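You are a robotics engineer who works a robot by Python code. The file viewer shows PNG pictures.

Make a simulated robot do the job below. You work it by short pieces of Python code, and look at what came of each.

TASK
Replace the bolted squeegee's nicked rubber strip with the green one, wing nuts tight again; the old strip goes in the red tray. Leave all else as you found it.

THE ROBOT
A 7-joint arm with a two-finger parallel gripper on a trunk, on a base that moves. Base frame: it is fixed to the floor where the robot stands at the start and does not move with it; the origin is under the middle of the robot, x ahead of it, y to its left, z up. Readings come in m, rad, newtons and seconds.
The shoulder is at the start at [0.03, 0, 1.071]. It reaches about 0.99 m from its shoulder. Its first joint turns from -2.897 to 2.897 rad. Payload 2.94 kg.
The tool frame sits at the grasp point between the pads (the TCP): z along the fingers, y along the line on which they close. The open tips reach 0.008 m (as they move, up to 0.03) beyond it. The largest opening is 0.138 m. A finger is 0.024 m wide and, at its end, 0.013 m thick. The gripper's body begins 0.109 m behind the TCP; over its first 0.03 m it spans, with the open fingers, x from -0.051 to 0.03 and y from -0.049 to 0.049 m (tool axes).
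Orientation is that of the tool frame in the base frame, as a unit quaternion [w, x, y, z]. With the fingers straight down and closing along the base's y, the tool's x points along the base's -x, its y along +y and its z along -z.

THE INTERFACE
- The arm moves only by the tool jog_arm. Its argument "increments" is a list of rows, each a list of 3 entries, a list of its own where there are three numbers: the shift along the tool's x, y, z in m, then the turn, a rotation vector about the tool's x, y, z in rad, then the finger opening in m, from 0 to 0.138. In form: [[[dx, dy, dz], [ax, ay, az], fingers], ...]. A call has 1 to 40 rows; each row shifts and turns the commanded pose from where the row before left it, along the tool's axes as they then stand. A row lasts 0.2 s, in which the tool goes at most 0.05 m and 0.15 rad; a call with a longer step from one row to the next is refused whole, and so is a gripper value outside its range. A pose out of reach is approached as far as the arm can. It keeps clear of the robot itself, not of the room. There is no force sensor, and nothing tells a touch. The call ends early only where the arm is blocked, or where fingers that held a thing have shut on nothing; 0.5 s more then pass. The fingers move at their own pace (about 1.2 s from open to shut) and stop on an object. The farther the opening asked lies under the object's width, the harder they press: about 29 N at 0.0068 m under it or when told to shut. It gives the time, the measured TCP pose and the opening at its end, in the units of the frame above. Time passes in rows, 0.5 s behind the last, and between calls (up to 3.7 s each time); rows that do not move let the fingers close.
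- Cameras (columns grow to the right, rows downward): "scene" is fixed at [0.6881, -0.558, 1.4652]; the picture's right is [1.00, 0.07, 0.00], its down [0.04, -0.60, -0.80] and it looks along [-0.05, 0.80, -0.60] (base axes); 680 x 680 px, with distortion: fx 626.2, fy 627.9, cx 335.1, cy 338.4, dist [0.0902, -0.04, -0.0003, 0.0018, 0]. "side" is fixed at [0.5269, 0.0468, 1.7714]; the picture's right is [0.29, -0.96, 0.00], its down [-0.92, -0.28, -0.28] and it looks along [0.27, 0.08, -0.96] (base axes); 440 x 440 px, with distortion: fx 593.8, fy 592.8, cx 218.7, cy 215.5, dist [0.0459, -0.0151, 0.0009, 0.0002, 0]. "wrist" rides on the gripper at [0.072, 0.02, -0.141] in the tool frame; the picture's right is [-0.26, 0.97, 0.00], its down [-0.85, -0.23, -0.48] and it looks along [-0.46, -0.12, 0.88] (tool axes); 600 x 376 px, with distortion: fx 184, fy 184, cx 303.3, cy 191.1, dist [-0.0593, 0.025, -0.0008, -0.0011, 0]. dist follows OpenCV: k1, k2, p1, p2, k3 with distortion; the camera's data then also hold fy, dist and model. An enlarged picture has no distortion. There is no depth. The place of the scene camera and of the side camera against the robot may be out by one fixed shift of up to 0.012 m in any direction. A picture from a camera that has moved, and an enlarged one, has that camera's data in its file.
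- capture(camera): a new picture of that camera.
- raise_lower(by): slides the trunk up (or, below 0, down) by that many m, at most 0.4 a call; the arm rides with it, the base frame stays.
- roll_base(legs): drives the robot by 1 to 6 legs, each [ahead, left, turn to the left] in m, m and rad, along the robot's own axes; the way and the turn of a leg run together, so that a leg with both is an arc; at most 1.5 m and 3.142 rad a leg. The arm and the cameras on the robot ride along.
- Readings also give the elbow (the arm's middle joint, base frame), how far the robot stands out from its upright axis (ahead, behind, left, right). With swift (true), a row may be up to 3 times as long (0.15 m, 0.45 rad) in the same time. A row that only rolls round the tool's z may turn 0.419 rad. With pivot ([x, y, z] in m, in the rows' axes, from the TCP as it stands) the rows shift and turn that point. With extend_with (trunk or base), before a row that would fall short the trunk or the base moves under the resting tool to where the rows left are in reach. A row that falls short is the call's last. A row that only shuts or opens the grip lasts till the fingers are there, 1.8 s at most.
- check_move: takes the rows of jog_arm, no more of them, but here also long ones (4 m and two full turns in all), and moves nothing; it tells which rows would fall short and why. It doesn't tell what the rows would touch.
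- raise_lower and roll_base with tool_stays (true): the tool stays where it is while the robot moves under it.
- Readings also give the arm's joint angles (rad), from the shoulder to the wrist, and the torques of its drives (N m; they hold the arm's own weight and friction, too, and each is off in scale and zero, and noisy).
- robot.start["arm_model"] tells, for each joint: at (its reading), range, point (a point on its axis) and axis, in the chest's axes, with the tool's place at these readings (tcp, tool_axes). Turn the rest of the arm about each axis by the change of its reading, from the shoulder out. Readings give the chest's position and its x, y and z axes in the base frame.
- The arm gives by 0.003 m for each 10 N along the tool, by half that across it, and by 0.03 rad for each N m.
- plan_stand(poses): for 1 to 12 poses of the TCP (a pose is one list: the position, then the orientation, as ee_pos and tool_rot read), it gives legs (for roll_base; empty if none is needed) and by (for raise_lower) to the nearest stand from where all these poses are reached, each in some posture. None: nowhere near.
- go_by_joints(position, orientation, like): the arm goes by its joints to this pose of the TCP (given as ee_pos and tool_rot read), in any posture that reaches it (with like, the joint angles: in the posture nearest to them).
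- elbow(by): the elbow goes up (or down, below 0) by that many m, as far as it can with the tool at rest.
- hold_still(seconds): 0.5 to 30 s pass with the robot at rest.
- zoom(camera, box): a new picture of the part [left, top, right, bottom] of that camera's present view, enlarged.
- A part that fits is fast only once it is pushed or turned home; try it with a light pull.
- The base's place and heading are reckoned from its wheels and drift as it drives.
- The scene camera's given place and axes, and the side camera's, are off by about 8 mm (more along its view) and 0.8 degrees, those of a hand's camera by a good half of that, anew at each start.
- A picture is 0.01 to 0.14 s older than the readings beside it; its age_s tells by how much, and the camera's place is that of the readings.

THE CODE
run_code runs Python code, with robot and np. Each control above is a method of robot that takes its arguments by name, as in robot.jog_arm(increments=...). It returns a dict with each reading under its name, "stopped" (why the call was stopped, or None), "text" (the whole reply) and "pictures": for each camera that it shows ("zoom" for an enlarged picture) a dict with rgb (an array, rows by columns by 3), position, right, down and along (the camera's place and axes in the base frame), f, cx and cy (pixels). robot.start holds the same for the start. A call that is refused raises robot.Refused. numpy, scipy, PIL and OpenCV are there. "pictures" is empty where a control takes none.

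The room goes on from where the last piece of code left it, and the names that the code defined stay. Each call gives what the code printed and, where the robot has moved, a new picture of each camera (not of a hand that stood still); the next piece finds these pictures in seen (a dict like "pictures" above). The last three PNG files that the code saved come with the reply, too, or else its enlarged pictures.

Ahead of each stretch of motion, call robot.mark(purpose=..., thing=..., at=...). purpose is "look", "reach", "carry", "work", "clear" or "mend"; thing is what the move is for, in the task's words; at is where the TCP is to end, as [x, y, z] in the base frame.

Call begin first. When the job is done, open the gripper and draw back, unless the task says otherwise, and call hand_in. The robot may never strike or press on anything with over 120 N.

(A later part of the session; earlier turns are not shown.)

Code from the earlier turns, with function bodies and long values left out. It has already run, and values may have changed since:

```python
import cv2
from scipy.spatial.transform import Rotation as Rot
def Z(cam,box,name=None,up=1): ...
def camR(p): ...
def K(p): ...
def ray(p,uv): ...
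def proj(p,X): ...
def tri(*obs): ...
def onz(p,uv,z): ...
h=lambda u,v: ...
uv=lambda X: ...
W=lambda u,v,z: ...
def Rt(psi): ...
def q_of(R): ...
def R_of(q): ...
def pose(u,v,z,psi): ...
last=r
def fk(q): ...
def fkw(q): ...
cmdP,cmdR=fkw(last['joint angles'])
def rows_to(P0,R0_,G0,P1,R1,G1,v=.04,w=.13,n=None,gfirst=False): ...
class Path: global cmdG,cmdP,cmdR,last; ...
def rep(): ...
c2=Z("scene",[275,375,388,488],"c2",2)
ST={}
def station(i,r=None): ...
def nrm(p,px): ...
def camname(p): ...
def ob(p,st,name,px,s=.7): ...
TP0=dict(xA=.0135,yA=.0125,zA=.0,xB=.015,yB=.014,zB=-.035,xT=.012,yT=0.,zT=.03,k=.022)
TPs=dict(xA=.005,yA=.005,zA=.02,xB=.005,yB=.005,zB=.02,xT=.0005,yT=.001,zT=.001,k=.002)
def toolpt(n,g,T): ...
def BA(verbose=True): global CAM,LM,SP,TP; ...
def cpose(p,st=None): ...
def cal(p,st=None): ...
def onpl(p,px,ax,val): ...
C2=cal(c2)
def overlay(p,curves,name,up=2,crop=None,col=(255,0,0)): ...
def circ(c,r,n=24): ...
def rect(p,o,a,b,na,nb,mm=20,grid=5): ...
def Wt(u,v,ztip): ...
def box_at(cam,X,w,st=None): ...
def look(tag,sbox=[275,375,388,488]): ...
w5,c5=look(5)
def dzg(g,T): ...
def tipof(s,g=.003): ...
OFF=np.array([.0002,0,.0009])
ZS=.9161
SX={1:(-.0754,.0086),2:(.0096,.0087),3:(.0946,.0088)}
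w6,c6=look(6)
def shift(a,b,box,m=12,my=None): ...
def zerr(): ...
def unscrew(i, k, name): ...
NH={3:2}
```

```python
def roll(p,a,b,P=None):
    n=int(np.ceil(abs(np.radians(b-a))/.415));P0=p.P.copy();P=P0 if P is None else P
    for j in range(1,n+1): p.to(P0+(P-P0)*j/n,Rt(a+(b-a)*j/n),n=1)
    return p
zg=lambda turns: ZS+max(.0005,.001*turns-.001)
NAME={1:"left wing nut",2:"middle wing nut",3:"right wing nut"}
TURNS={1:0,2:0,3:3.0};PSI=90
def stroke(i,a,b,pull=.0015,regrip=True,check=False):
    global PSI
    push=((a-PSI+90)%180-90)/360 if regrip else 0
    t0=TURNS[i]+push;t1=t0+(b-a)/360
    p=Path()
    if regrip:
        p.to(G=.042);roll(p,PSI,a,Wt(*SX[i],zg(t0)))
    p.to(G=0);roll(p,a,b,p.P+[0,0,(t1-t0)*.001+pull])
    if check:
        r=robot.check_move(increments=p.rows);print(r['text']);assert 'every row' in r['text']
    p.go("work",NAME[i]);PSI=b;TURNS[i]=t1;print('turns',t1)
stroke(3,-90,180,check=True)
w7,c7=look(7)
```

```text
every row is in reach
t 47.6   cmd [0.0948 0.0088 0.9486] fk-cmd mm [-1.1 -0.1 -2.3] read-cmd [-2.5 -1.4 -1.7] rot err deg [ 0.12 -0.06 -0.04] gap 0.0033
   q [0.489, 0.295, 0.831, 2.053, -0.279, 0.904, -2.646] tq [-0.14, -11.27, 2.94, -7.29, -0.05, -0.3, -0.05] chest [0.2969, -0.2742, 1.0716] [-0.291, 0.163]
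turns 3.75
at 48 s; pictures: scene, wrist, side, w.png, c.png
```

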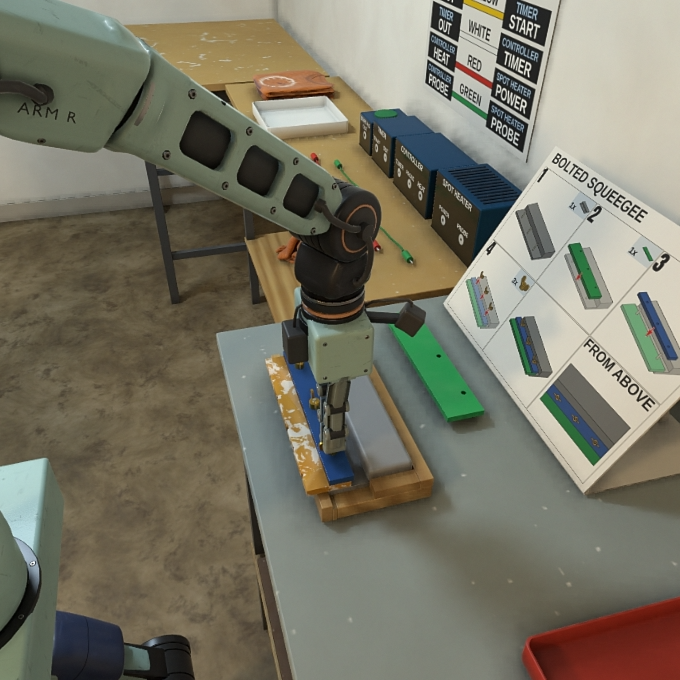

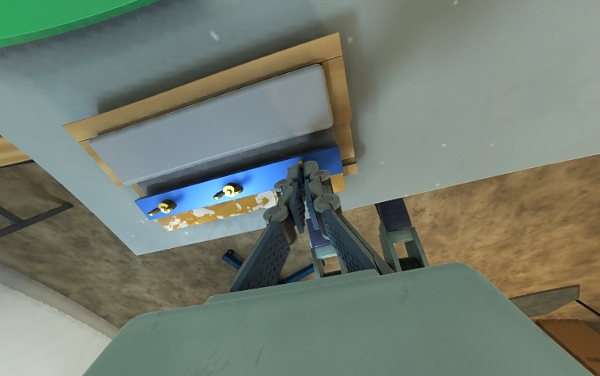

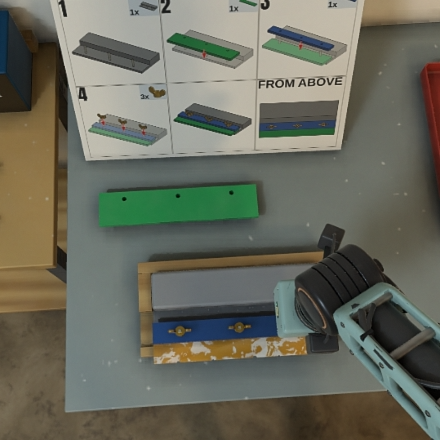

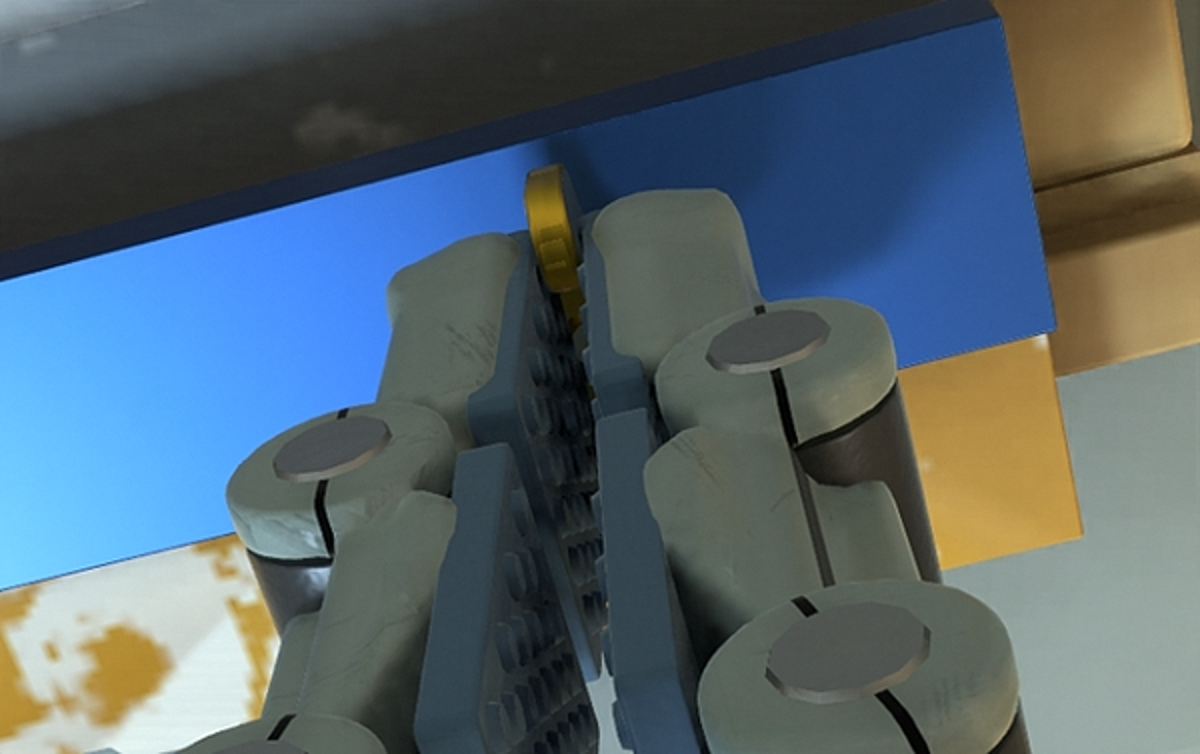

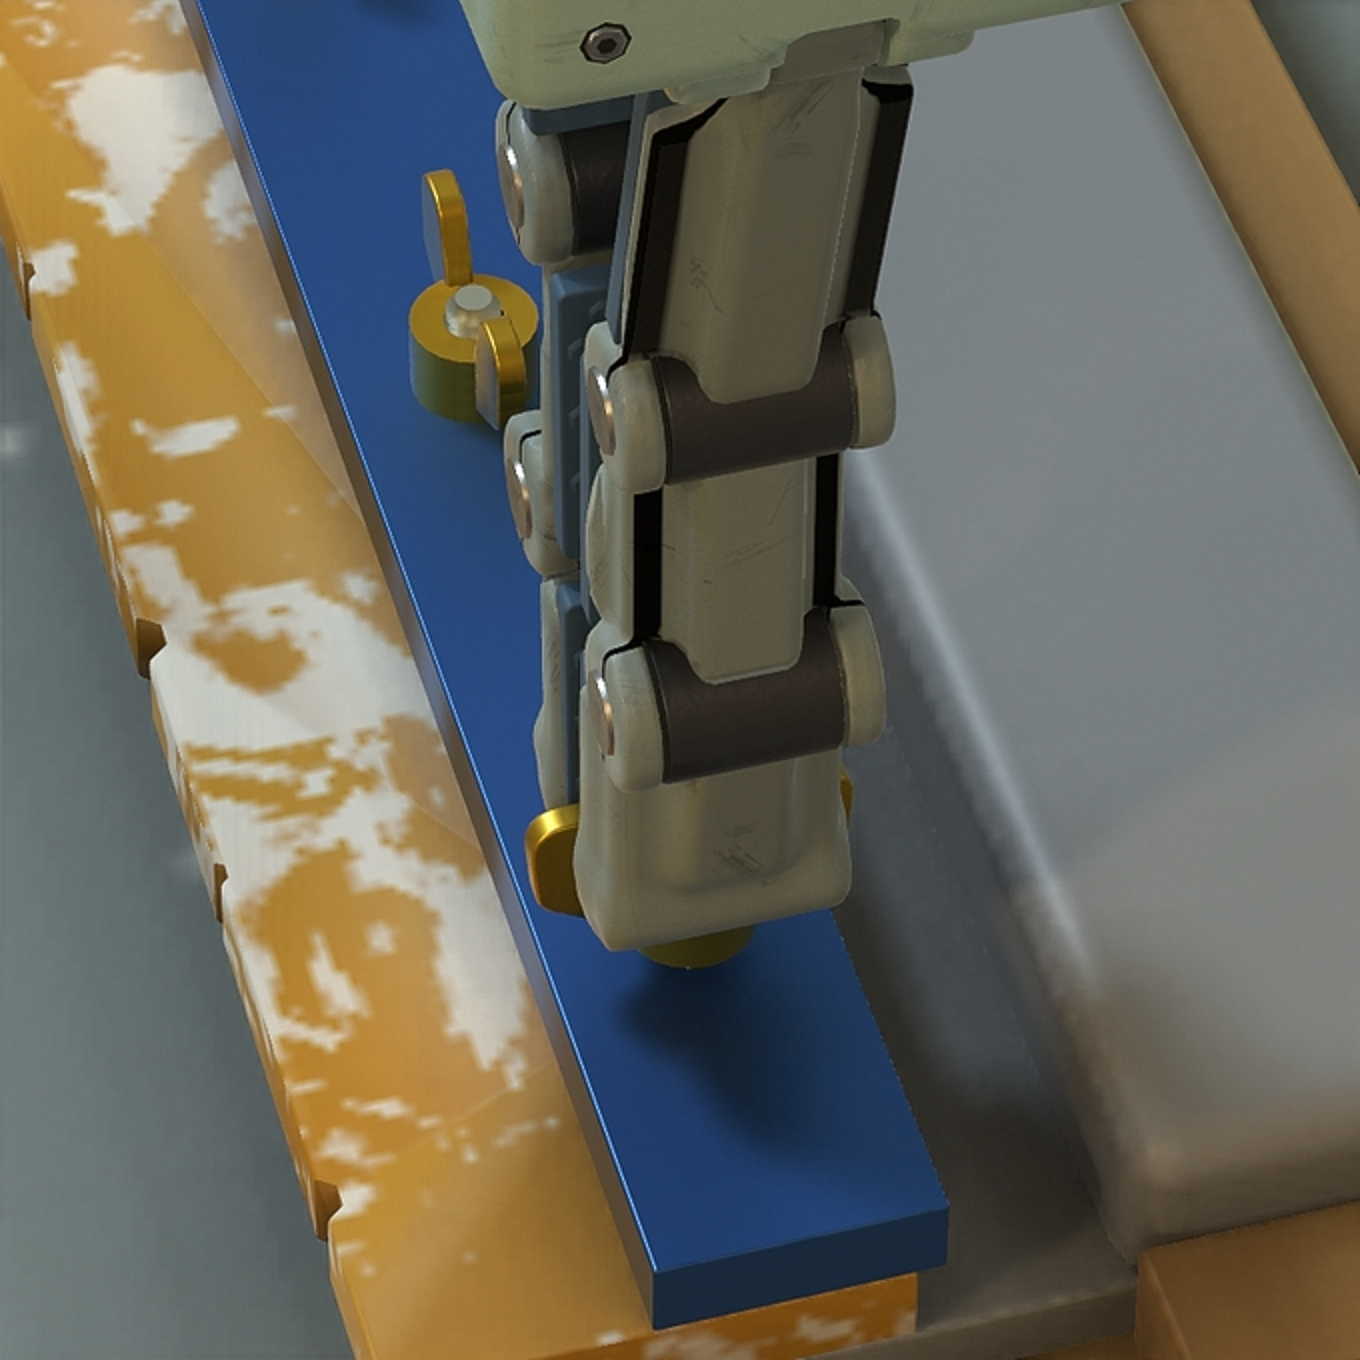

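```python
def rise3(c):
    a=shift(c7['rgb'],c['rgb'],(259,400,288,460),8,40);b=shift(c7['rgb'],c['rgb'],(310,590,490,665))
    rise=3.75+(b[0][1]-a[0][1])/3.47;print('rise',round(rise,2),a,b);return rise
stroke(3,-150,180,check=True)
w,c=look('tmp');ST.pop('tmp');rise3(c)
```

```text
every row is in reach
t 55.5   cmd [0.0948 0.0088 0.9496] fk-cmd mm [ 0.1  0.2 -0.9] read-cmd [-2.  -0.4 -1. ] rot err deg [ 0.08 -0.21  0.11] gap 0.0033
   q [0.482, 0.288, 0.82, 2.049, -0.271, 0.911, -2.658] tq [-0.91, -10.61, 2.6, -7.76, 0.05, -0.09, 0.05] chest [0.297, -0.2743, 1.0714] [-0.291, 0.163]
turns 4.75
rise 5.34 (array([ 1.75, -5.  ]), 0.96) (array([2.5, 0.5]), 0.99)
at 56 s; pictures: scene, wrist, side, w.png, c.png
```

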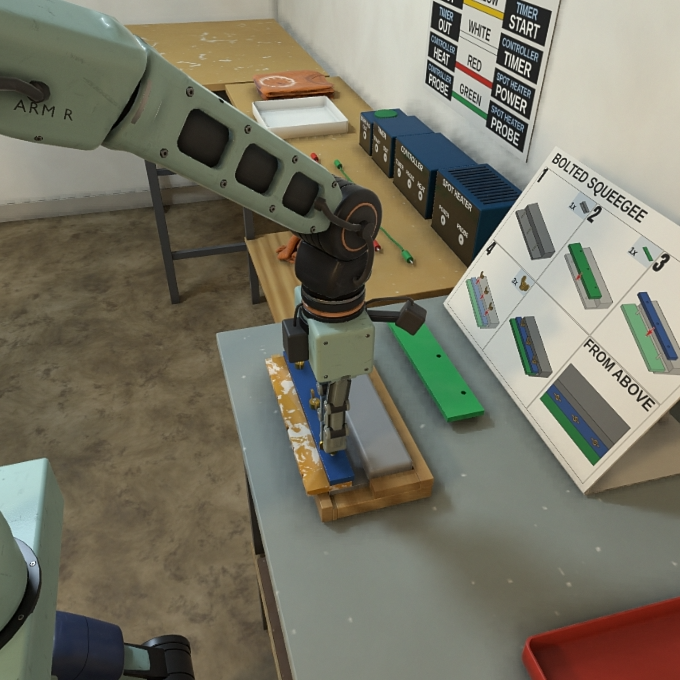

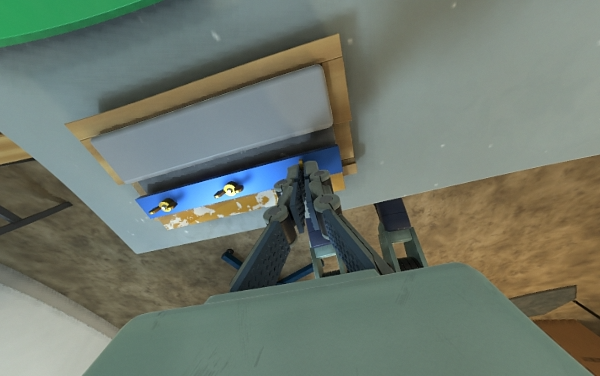

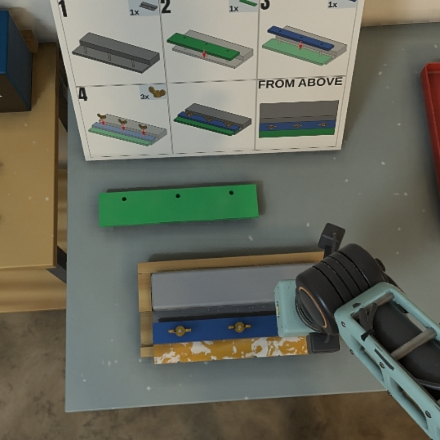

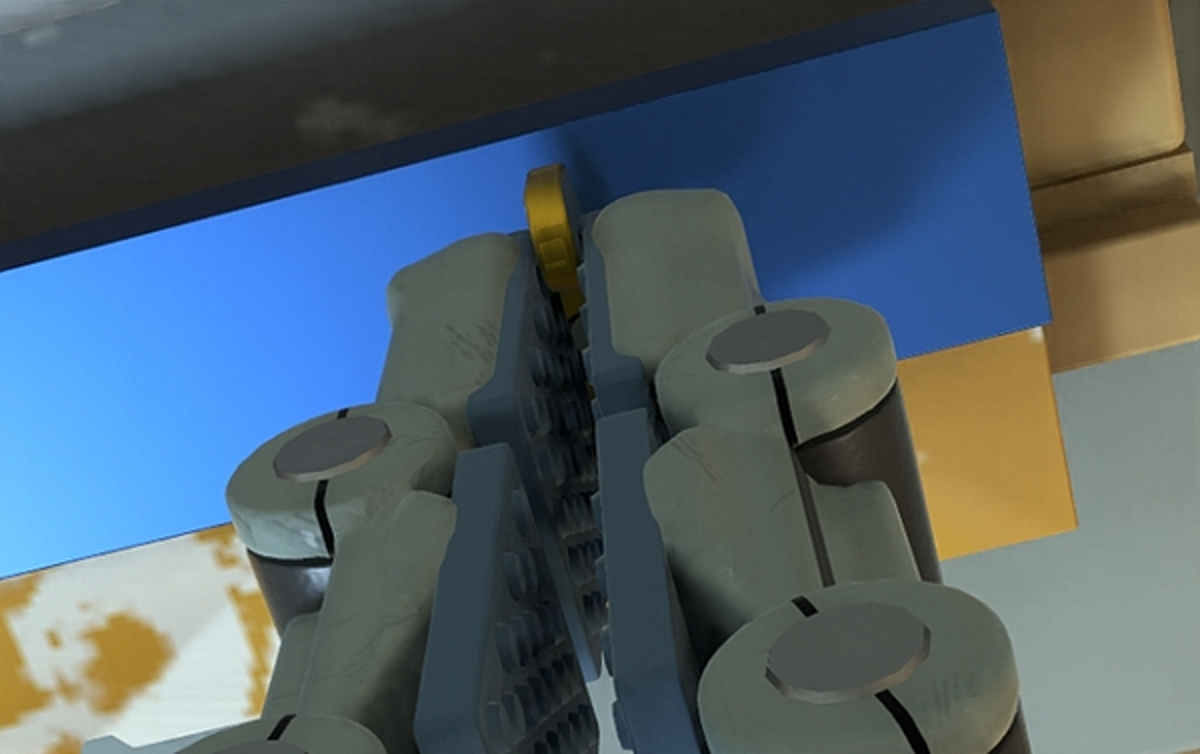

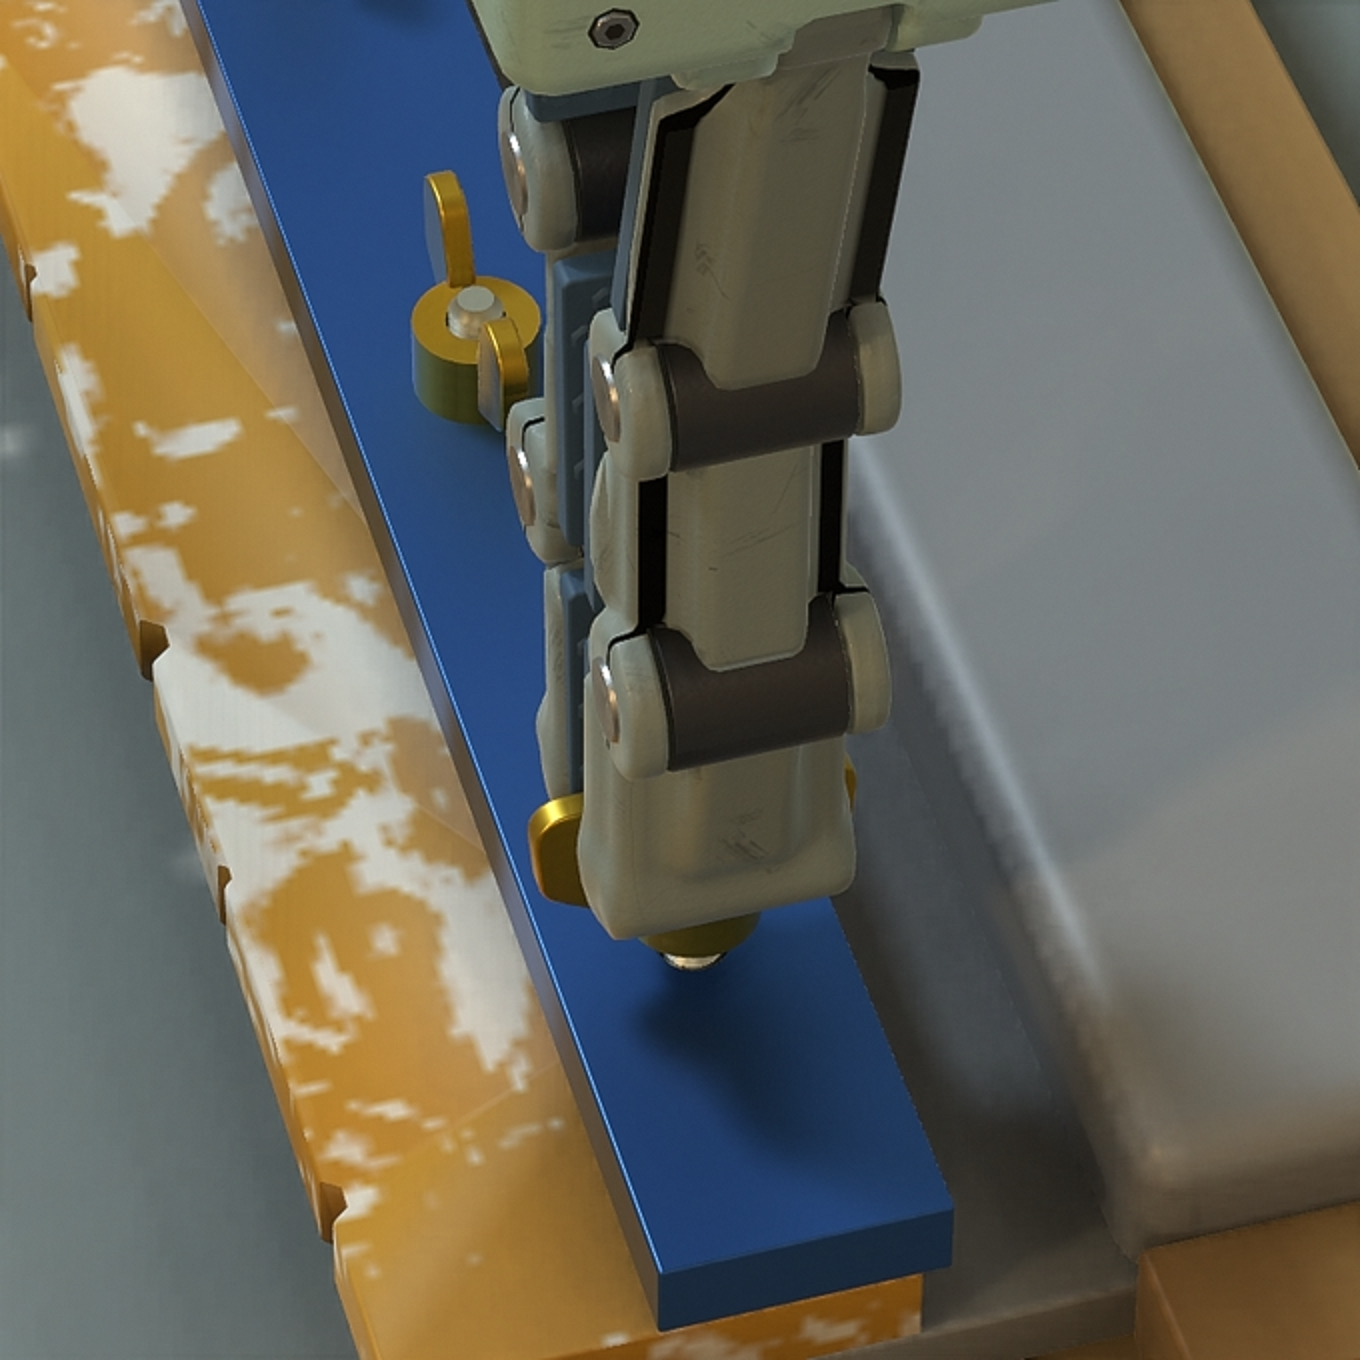

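```python
Path().by(dz=.0025,n=2).go("carry","right wing nut")
w,c=look('tmp');ST.pop('tmp');rise3(c)
```

```text
t 56.2   cmd [0.0948 0.0088 0.952 ] fk-cmd mm [-0.4  0.1 -1.3] read-cmd [-3.3 -0.2 -1.2] rot err deg [ 0.06 -0.16 -0.14] gap 0.0033
   q [0.482, 0.284, 0.82, 2.046, -0.265, 0.916, -2.658] tq [-0.73, -9.97, 2.43, -7.39, -0.15, -0.28, 0.04] chest [0.2969, -0.2743, 1.0714] [-0.291, 0.163]
rise 7.93 (array([  1., -14.]), 0.97) (array([2.5, 0.5]), 0.99)
at 56 s; pictures: scene, wrist, side, w.png, c.png
```

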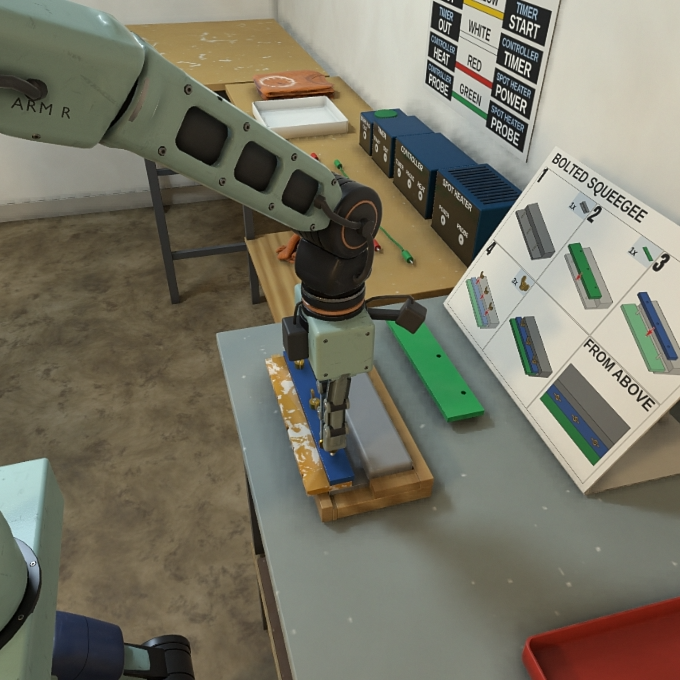

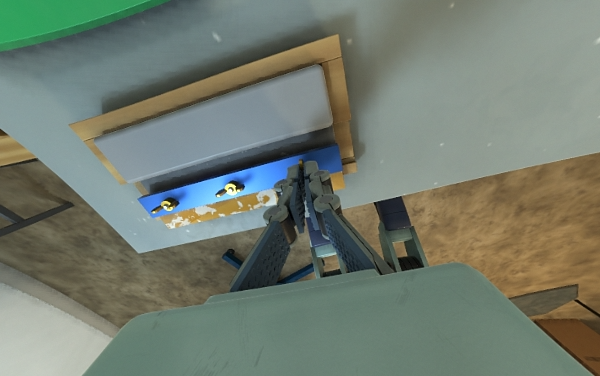

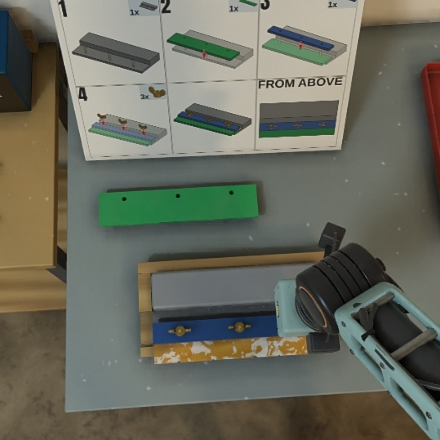

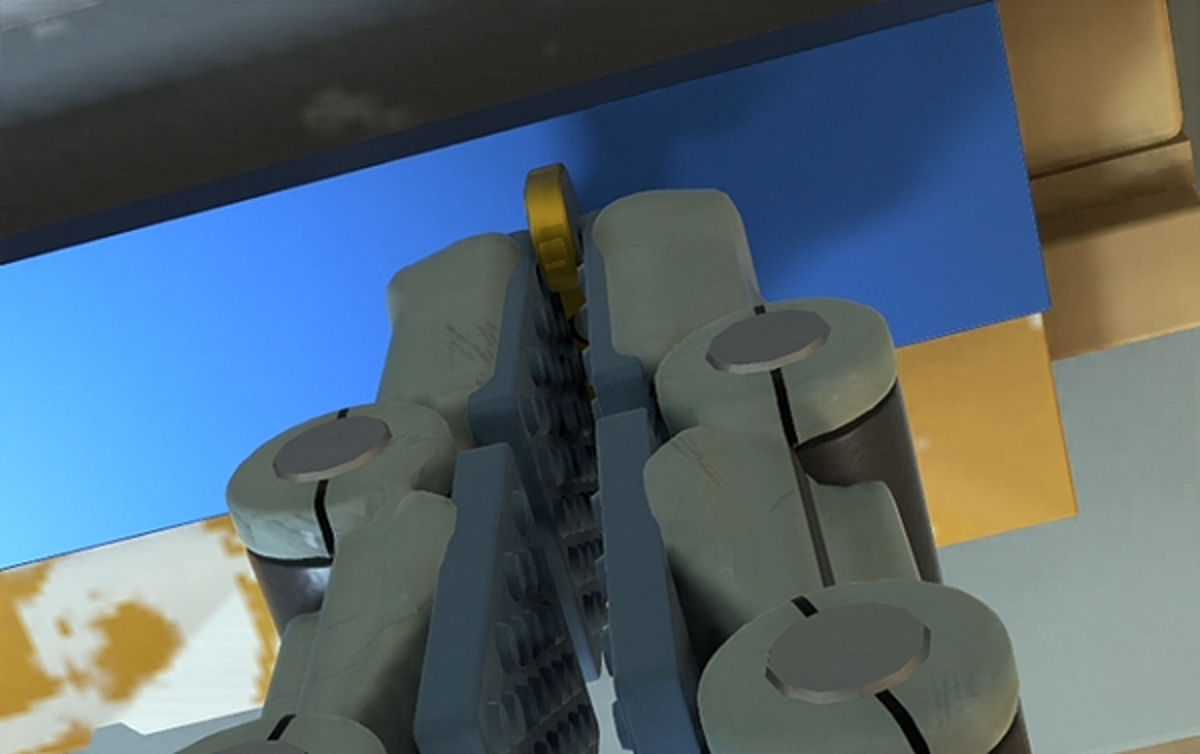

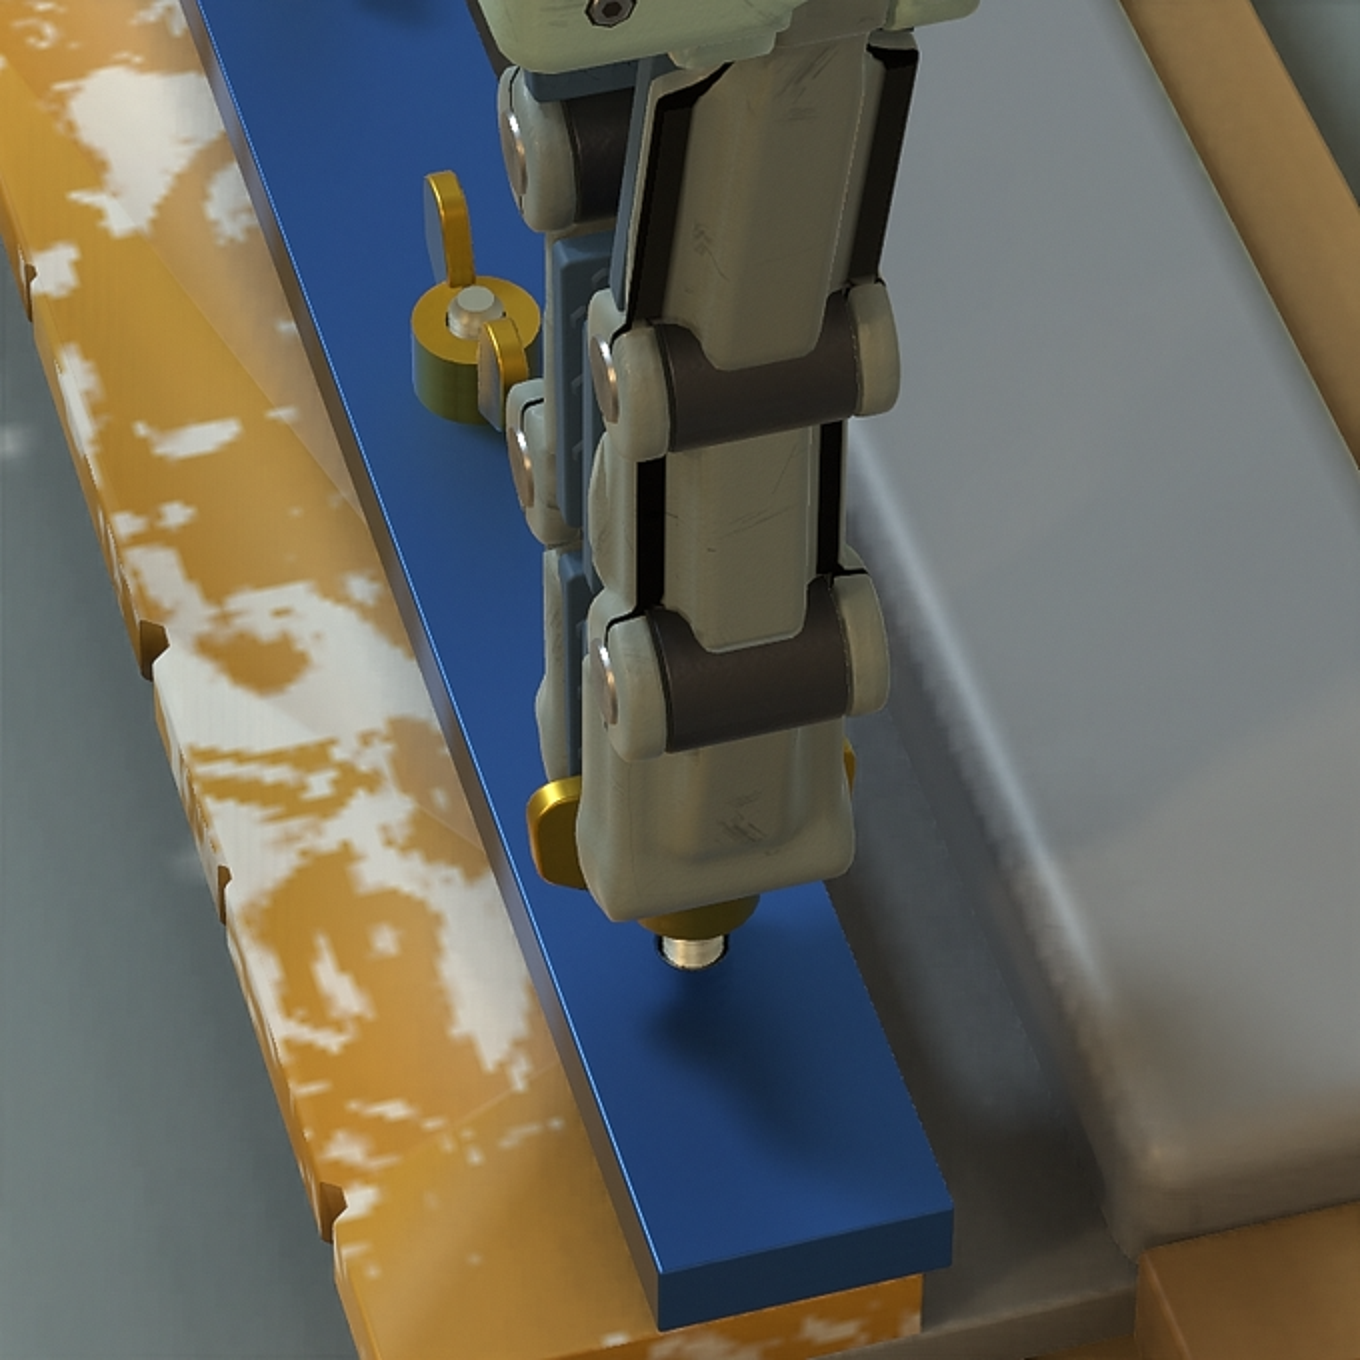

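```python
NP={3:(.21,.065),2:(.21,.115),1:(.21,.165)}
def arc(p,P1,ps0,ps1,zc,n=None,G=None):
    # flowing transfer: smooth in the plane, bulging up to zc
    P0=p.P.copy();d=np.linalg.norm((P1-P0)[:2])
    n=n or int(max(4,np.ceil(d*1.5/.04),np.ceil(abs(np.radians(ps1-ps0))/.148)))
    for j in range(1,n+1):
        t=j/n;s=t*t*(3-2*t);X=P0+(P1-P0)*s;X[2]=P0[2]+(P1[2]-P0[2])*t+4*t*(1-t)*(zc-(P0[2]+P1[2])/2)
        p.to(X,Rt(ps0+(ps1-ps0)*t),G,n=1)
    return p
ZN={3:.8986}
p=Path().by(dz=.007,n=2).by(dz=.008,n=1)
arc(p,W(*NP[3],.935),180,90,.972)
p.to(W(*NP[3],ZN[3]+.005),n=2).to(W(*NP[3],ZN[3]),n=2).go("carry",NAME[3])
w,c=look('tmp',box_at('scene',[*NP[3],.89],113));ST.pop('tmp');
```

```text
t 57.8 STOP stopped in row 6: the held thing left the tool; the commanded pose is now the measured one cmd [0.21   0.065  0.8986] fk-cmd mm [-101.1  -49.8   73.5] read-cmd [-104.4  -50.7   73.8] rot err deg [-0.21  0.17 70.87] gap 0.0
   q [0.48, 0.243, 0.764, 2.004, -0.201, 0.974, -2.424] tq [-0.53, -10.65, 2.09, -7.98, 0.01, -0.13, 0.03] chest [0.2968, -0.2742, 1.0714] [-0.291, 0.163]
at 58 s; pictures: scene, wrist, side, w.png, c.png
```

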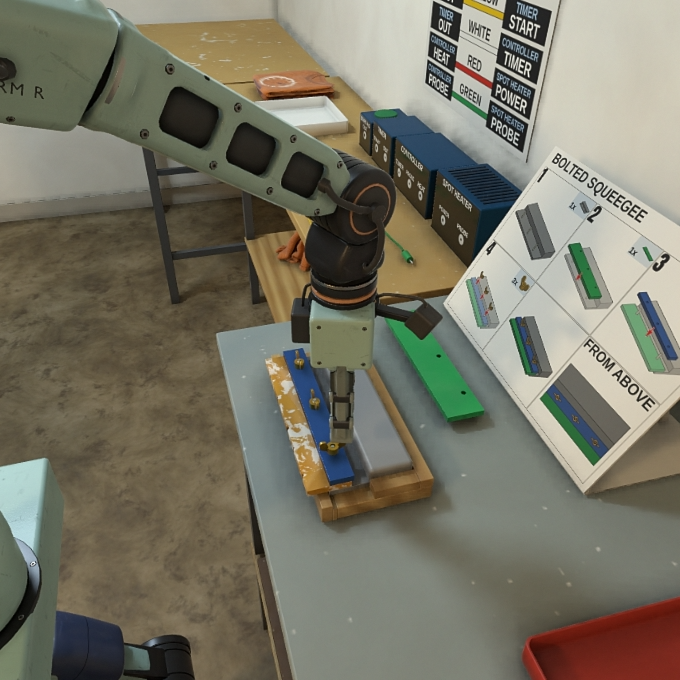

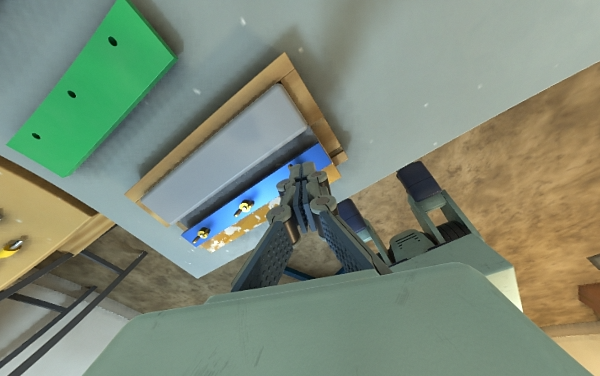

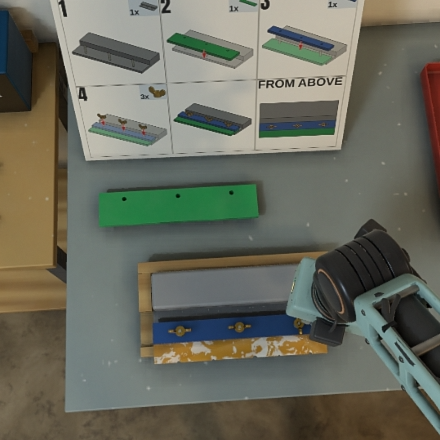

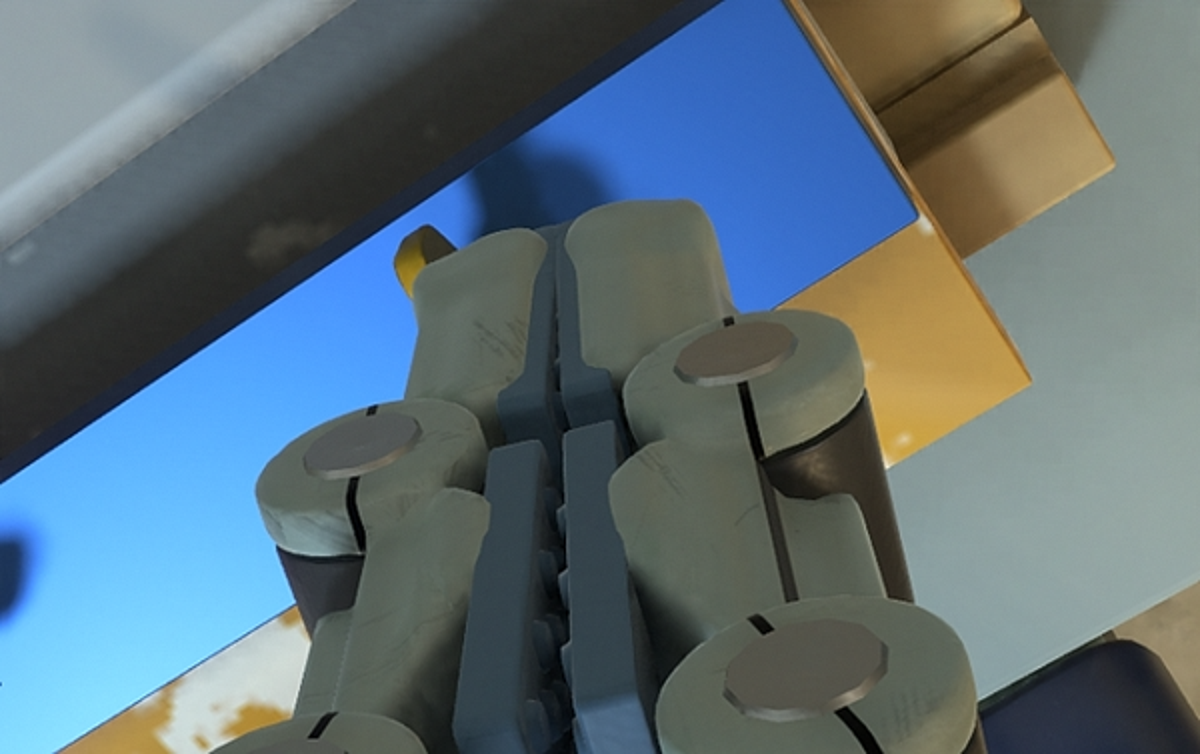

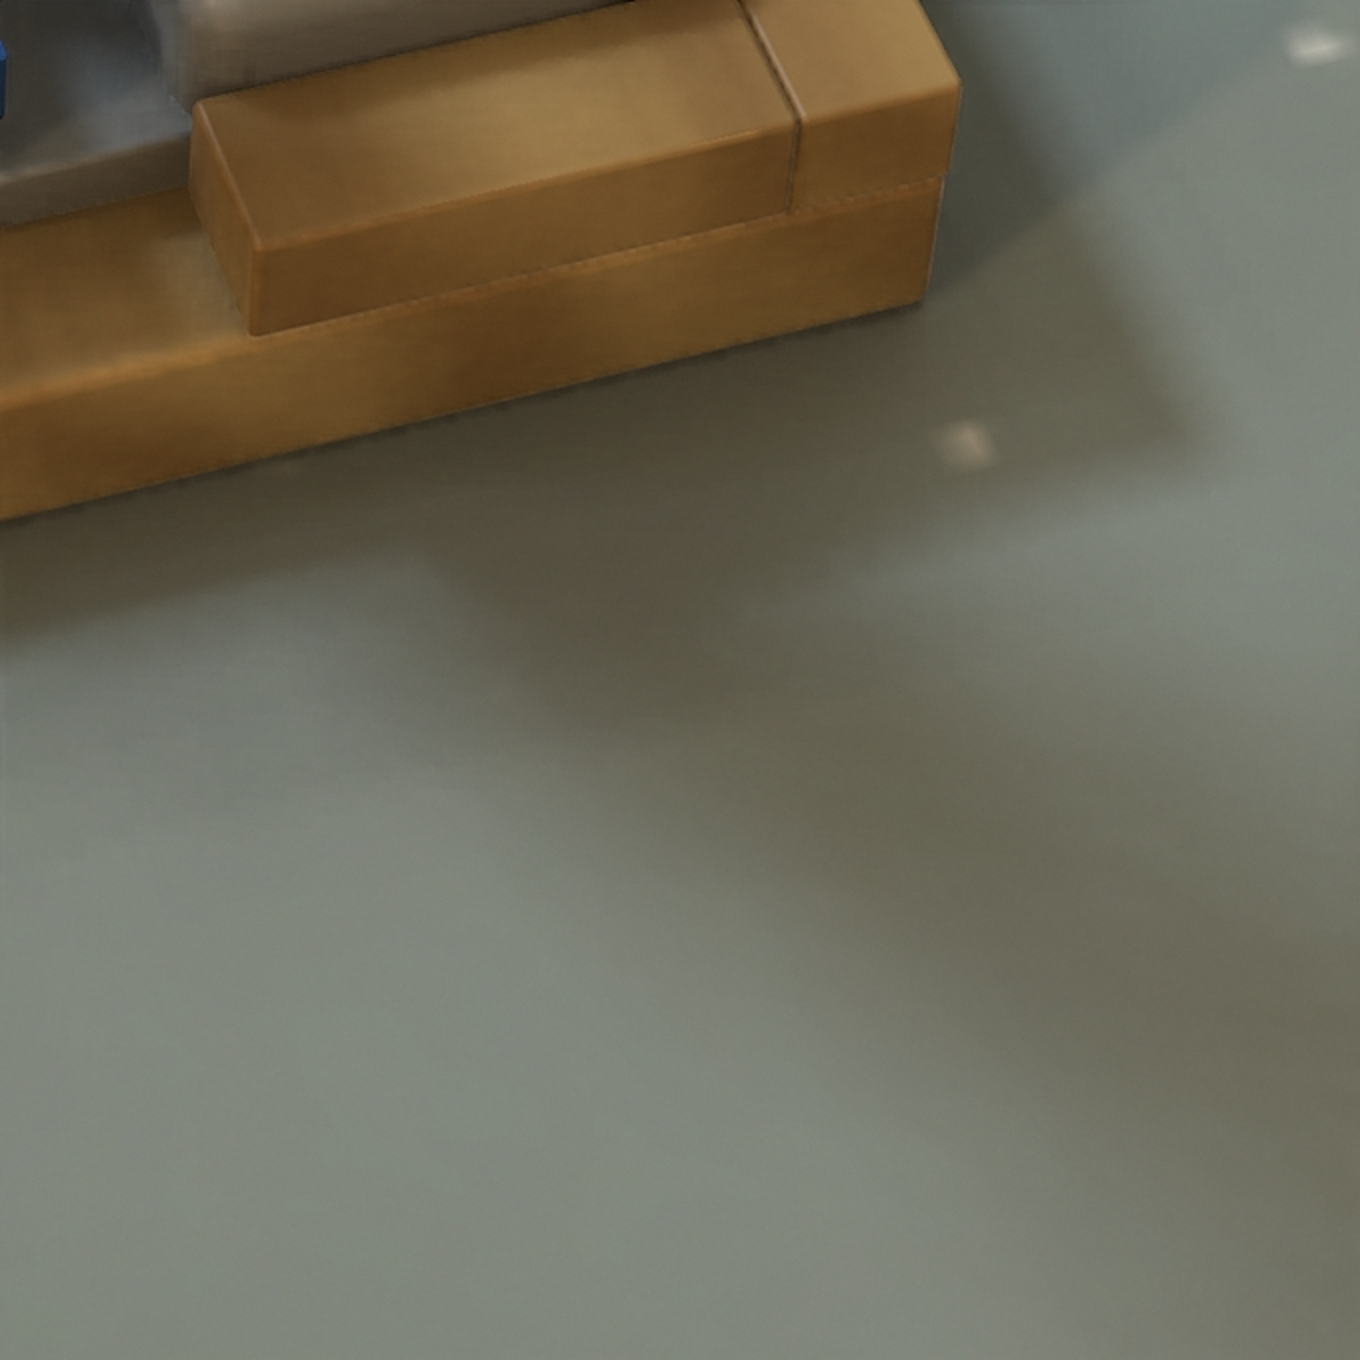

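```python
print(last['text'])
w8,c8=look(8)
s8=Z("side",[270,290,344,364],"s",2)
rise3(c8)
```

```text
time: 57.8
ee_pos: [0.6675, -0.0513, 0.9724]
tool_rot: [0.0, 1.0, 0.01, -0.002]
finger_gap: 0.0
joint angles: [0.48, 0.243, 0.764, 2.004, -0.201, 0.974, -2.424]
joint torques: [-0.53, -10.65, 2.09, -7.98, 0.01, -0.13, 0.03]
elbow: [0.4391, -0.2529, 1.4134]
joints allow a turn about the tool's z of: [5.585, -1.396]
trunk travel left (down, up): [-0.291, 0.163]
robot x, y, heading: [0.2984, -0.2757, 0.351]
stands out: [0.512, 0.283, 0.283, 0.283]
chest position: [0.2968, -0.2742, 1.0714]
chest axes: [[0.9379, 0.3469, 0.0001], [-0.3469, 0.9379, -0.0001], [-0.0001, 0.0001, 1.0]]
stopped in row 6: the held thing left the tool; the commanded pose is now the measured one
rise 3.89 (array([2., 0.]), 0.96) (array([2.5, 0.5]), 0.98)
at 58 s; pictures: w.png, c.png, s.png
```

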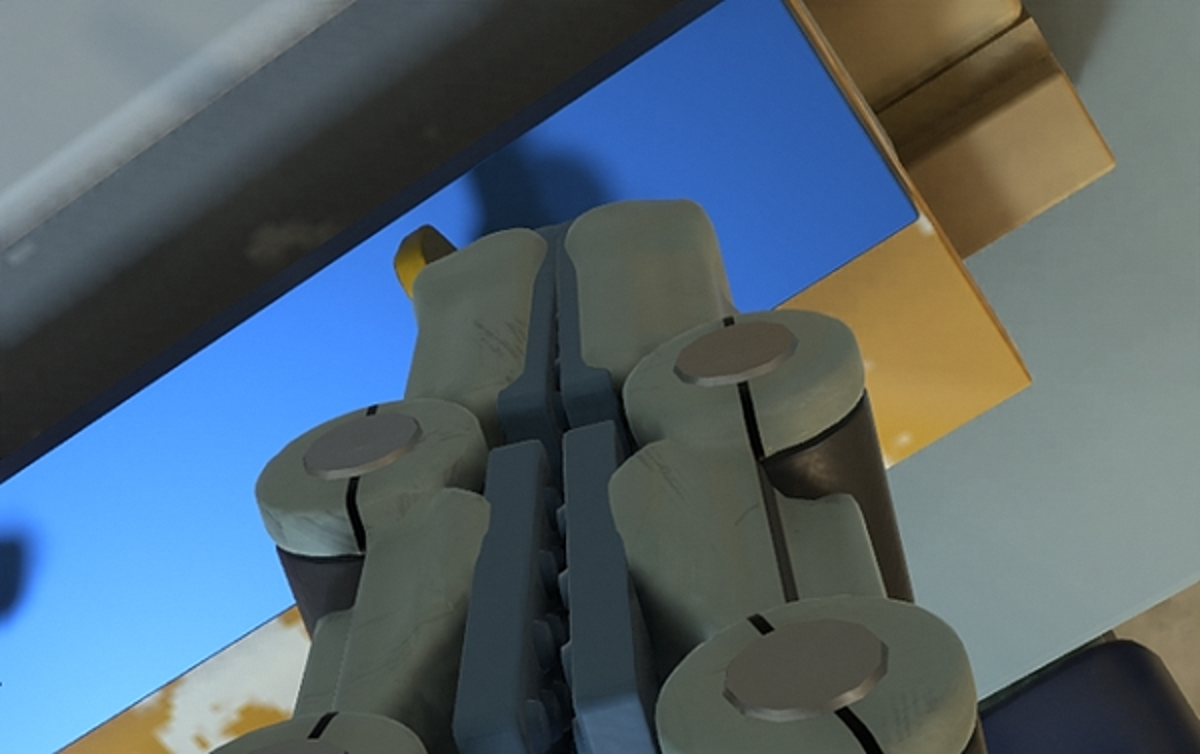

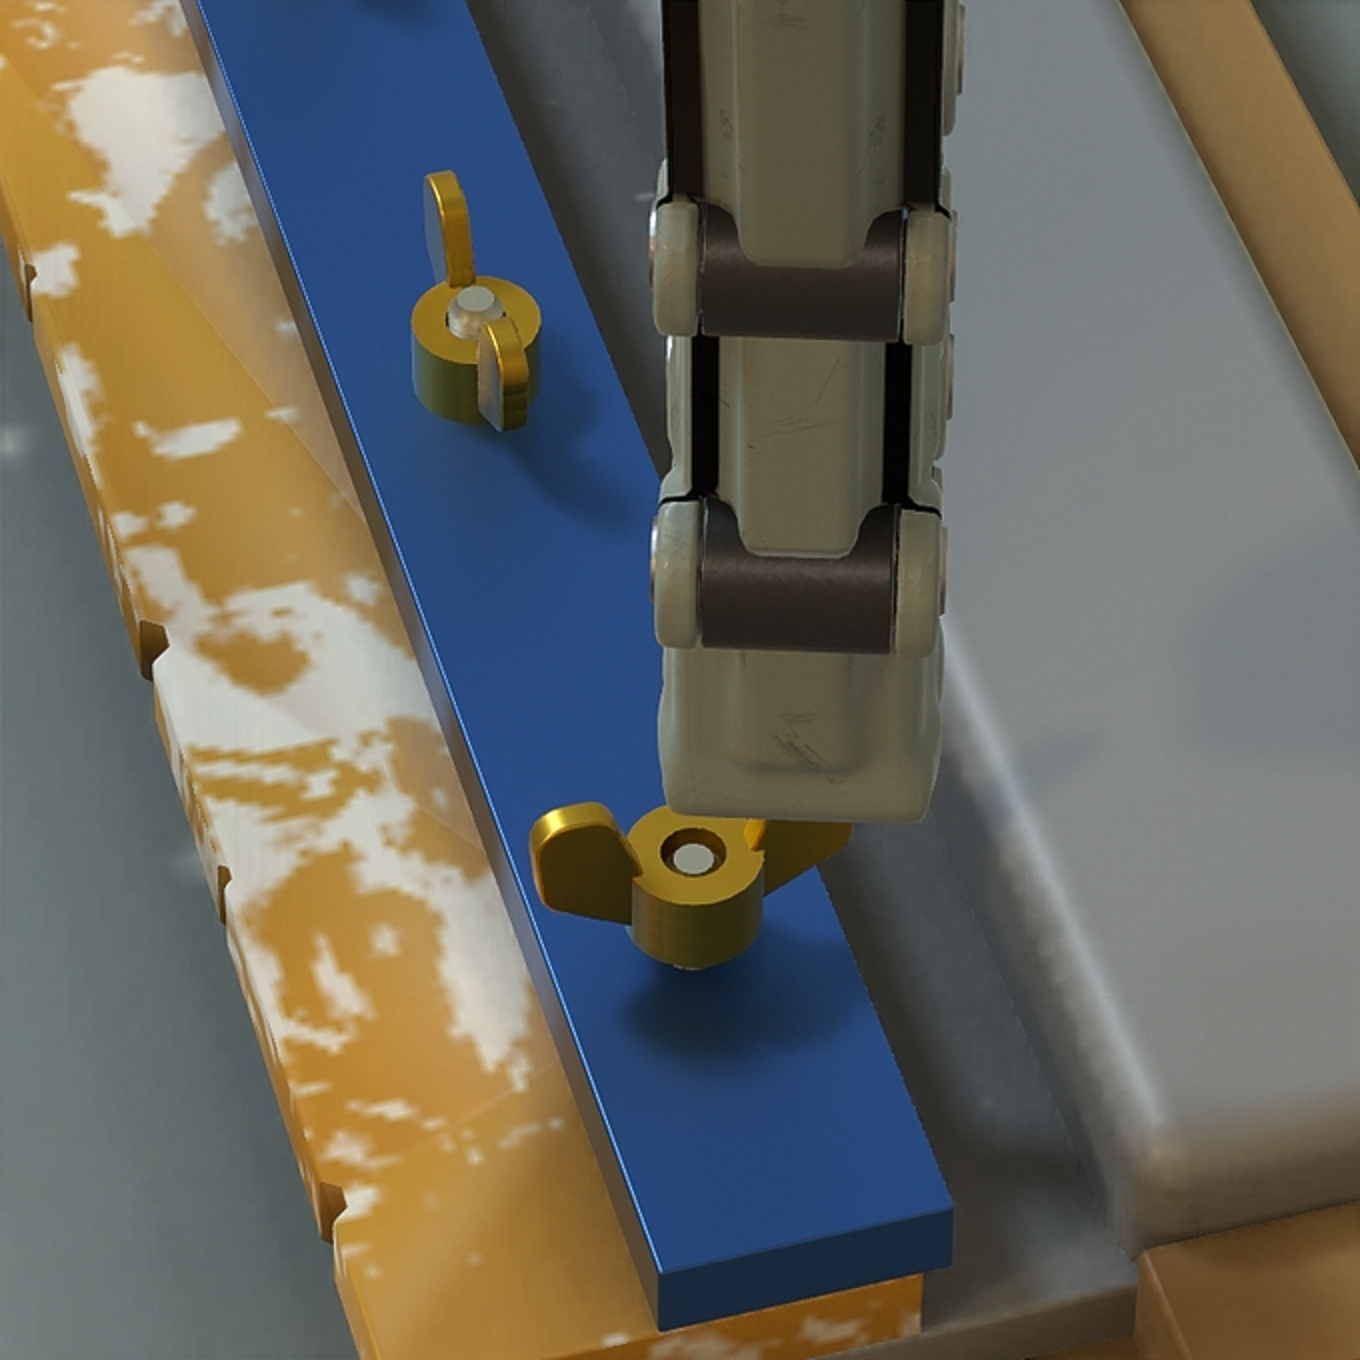

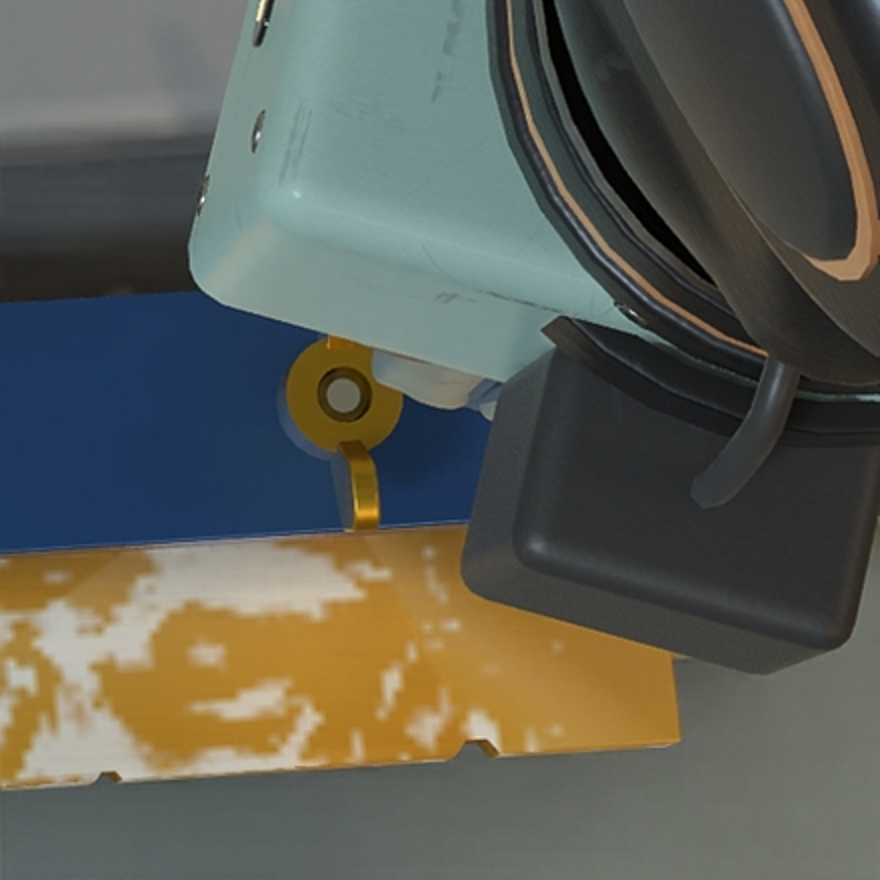

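```python
cmdP,cmdR=fkw(last['joint angles']);cmdG=0
print(uv(cmdP),Rot.from_matrix(cmdR@R_of(last['tool_rot']).T).as_rotvec())
ST[8]['cmd']=uv(cmdP)
ZB=.9042
def Wh(u,v,zbot): return W(u+OFF[0],v+OFF[1],zbot+.0018+.0287+OFF[2])   # hub grip, nut's underside at zbot
p=Path().to(Wh(*SX[3],ZB+.028),Rt(180),.028,n=3).to(Wh(*SX[3],ZB+.010),n=2).to(Wh(*SX[3],ZB+.004),n=2).go("mend",NAME[3])
w9,c9=look(9)
```

```text
[0.1089 0.0152 0.9721] [-0.0012  0.0002 -0.0007]
t 59.5   cmd [0.0948 0.0088 0.9396] fk-cmd mm [-0.5  0.4 -0. ] read-cmd [-3.   0.5 -0.9] rot err deg [-0.26 -0.06 -0.18] gap 0.0279
   q [0.464, 0.309, 0.803, 2.054, -0.284, 0.894, -2.642] tq [-0.5, -11.2, 2.67, -7.03, -0.07, -0.23, 0.02] chest [0.297, -0.2743, 1.0714] [-0.291, 0.163]
at 60 s; pictures: scene, wrist, side, w.png, c.png
```

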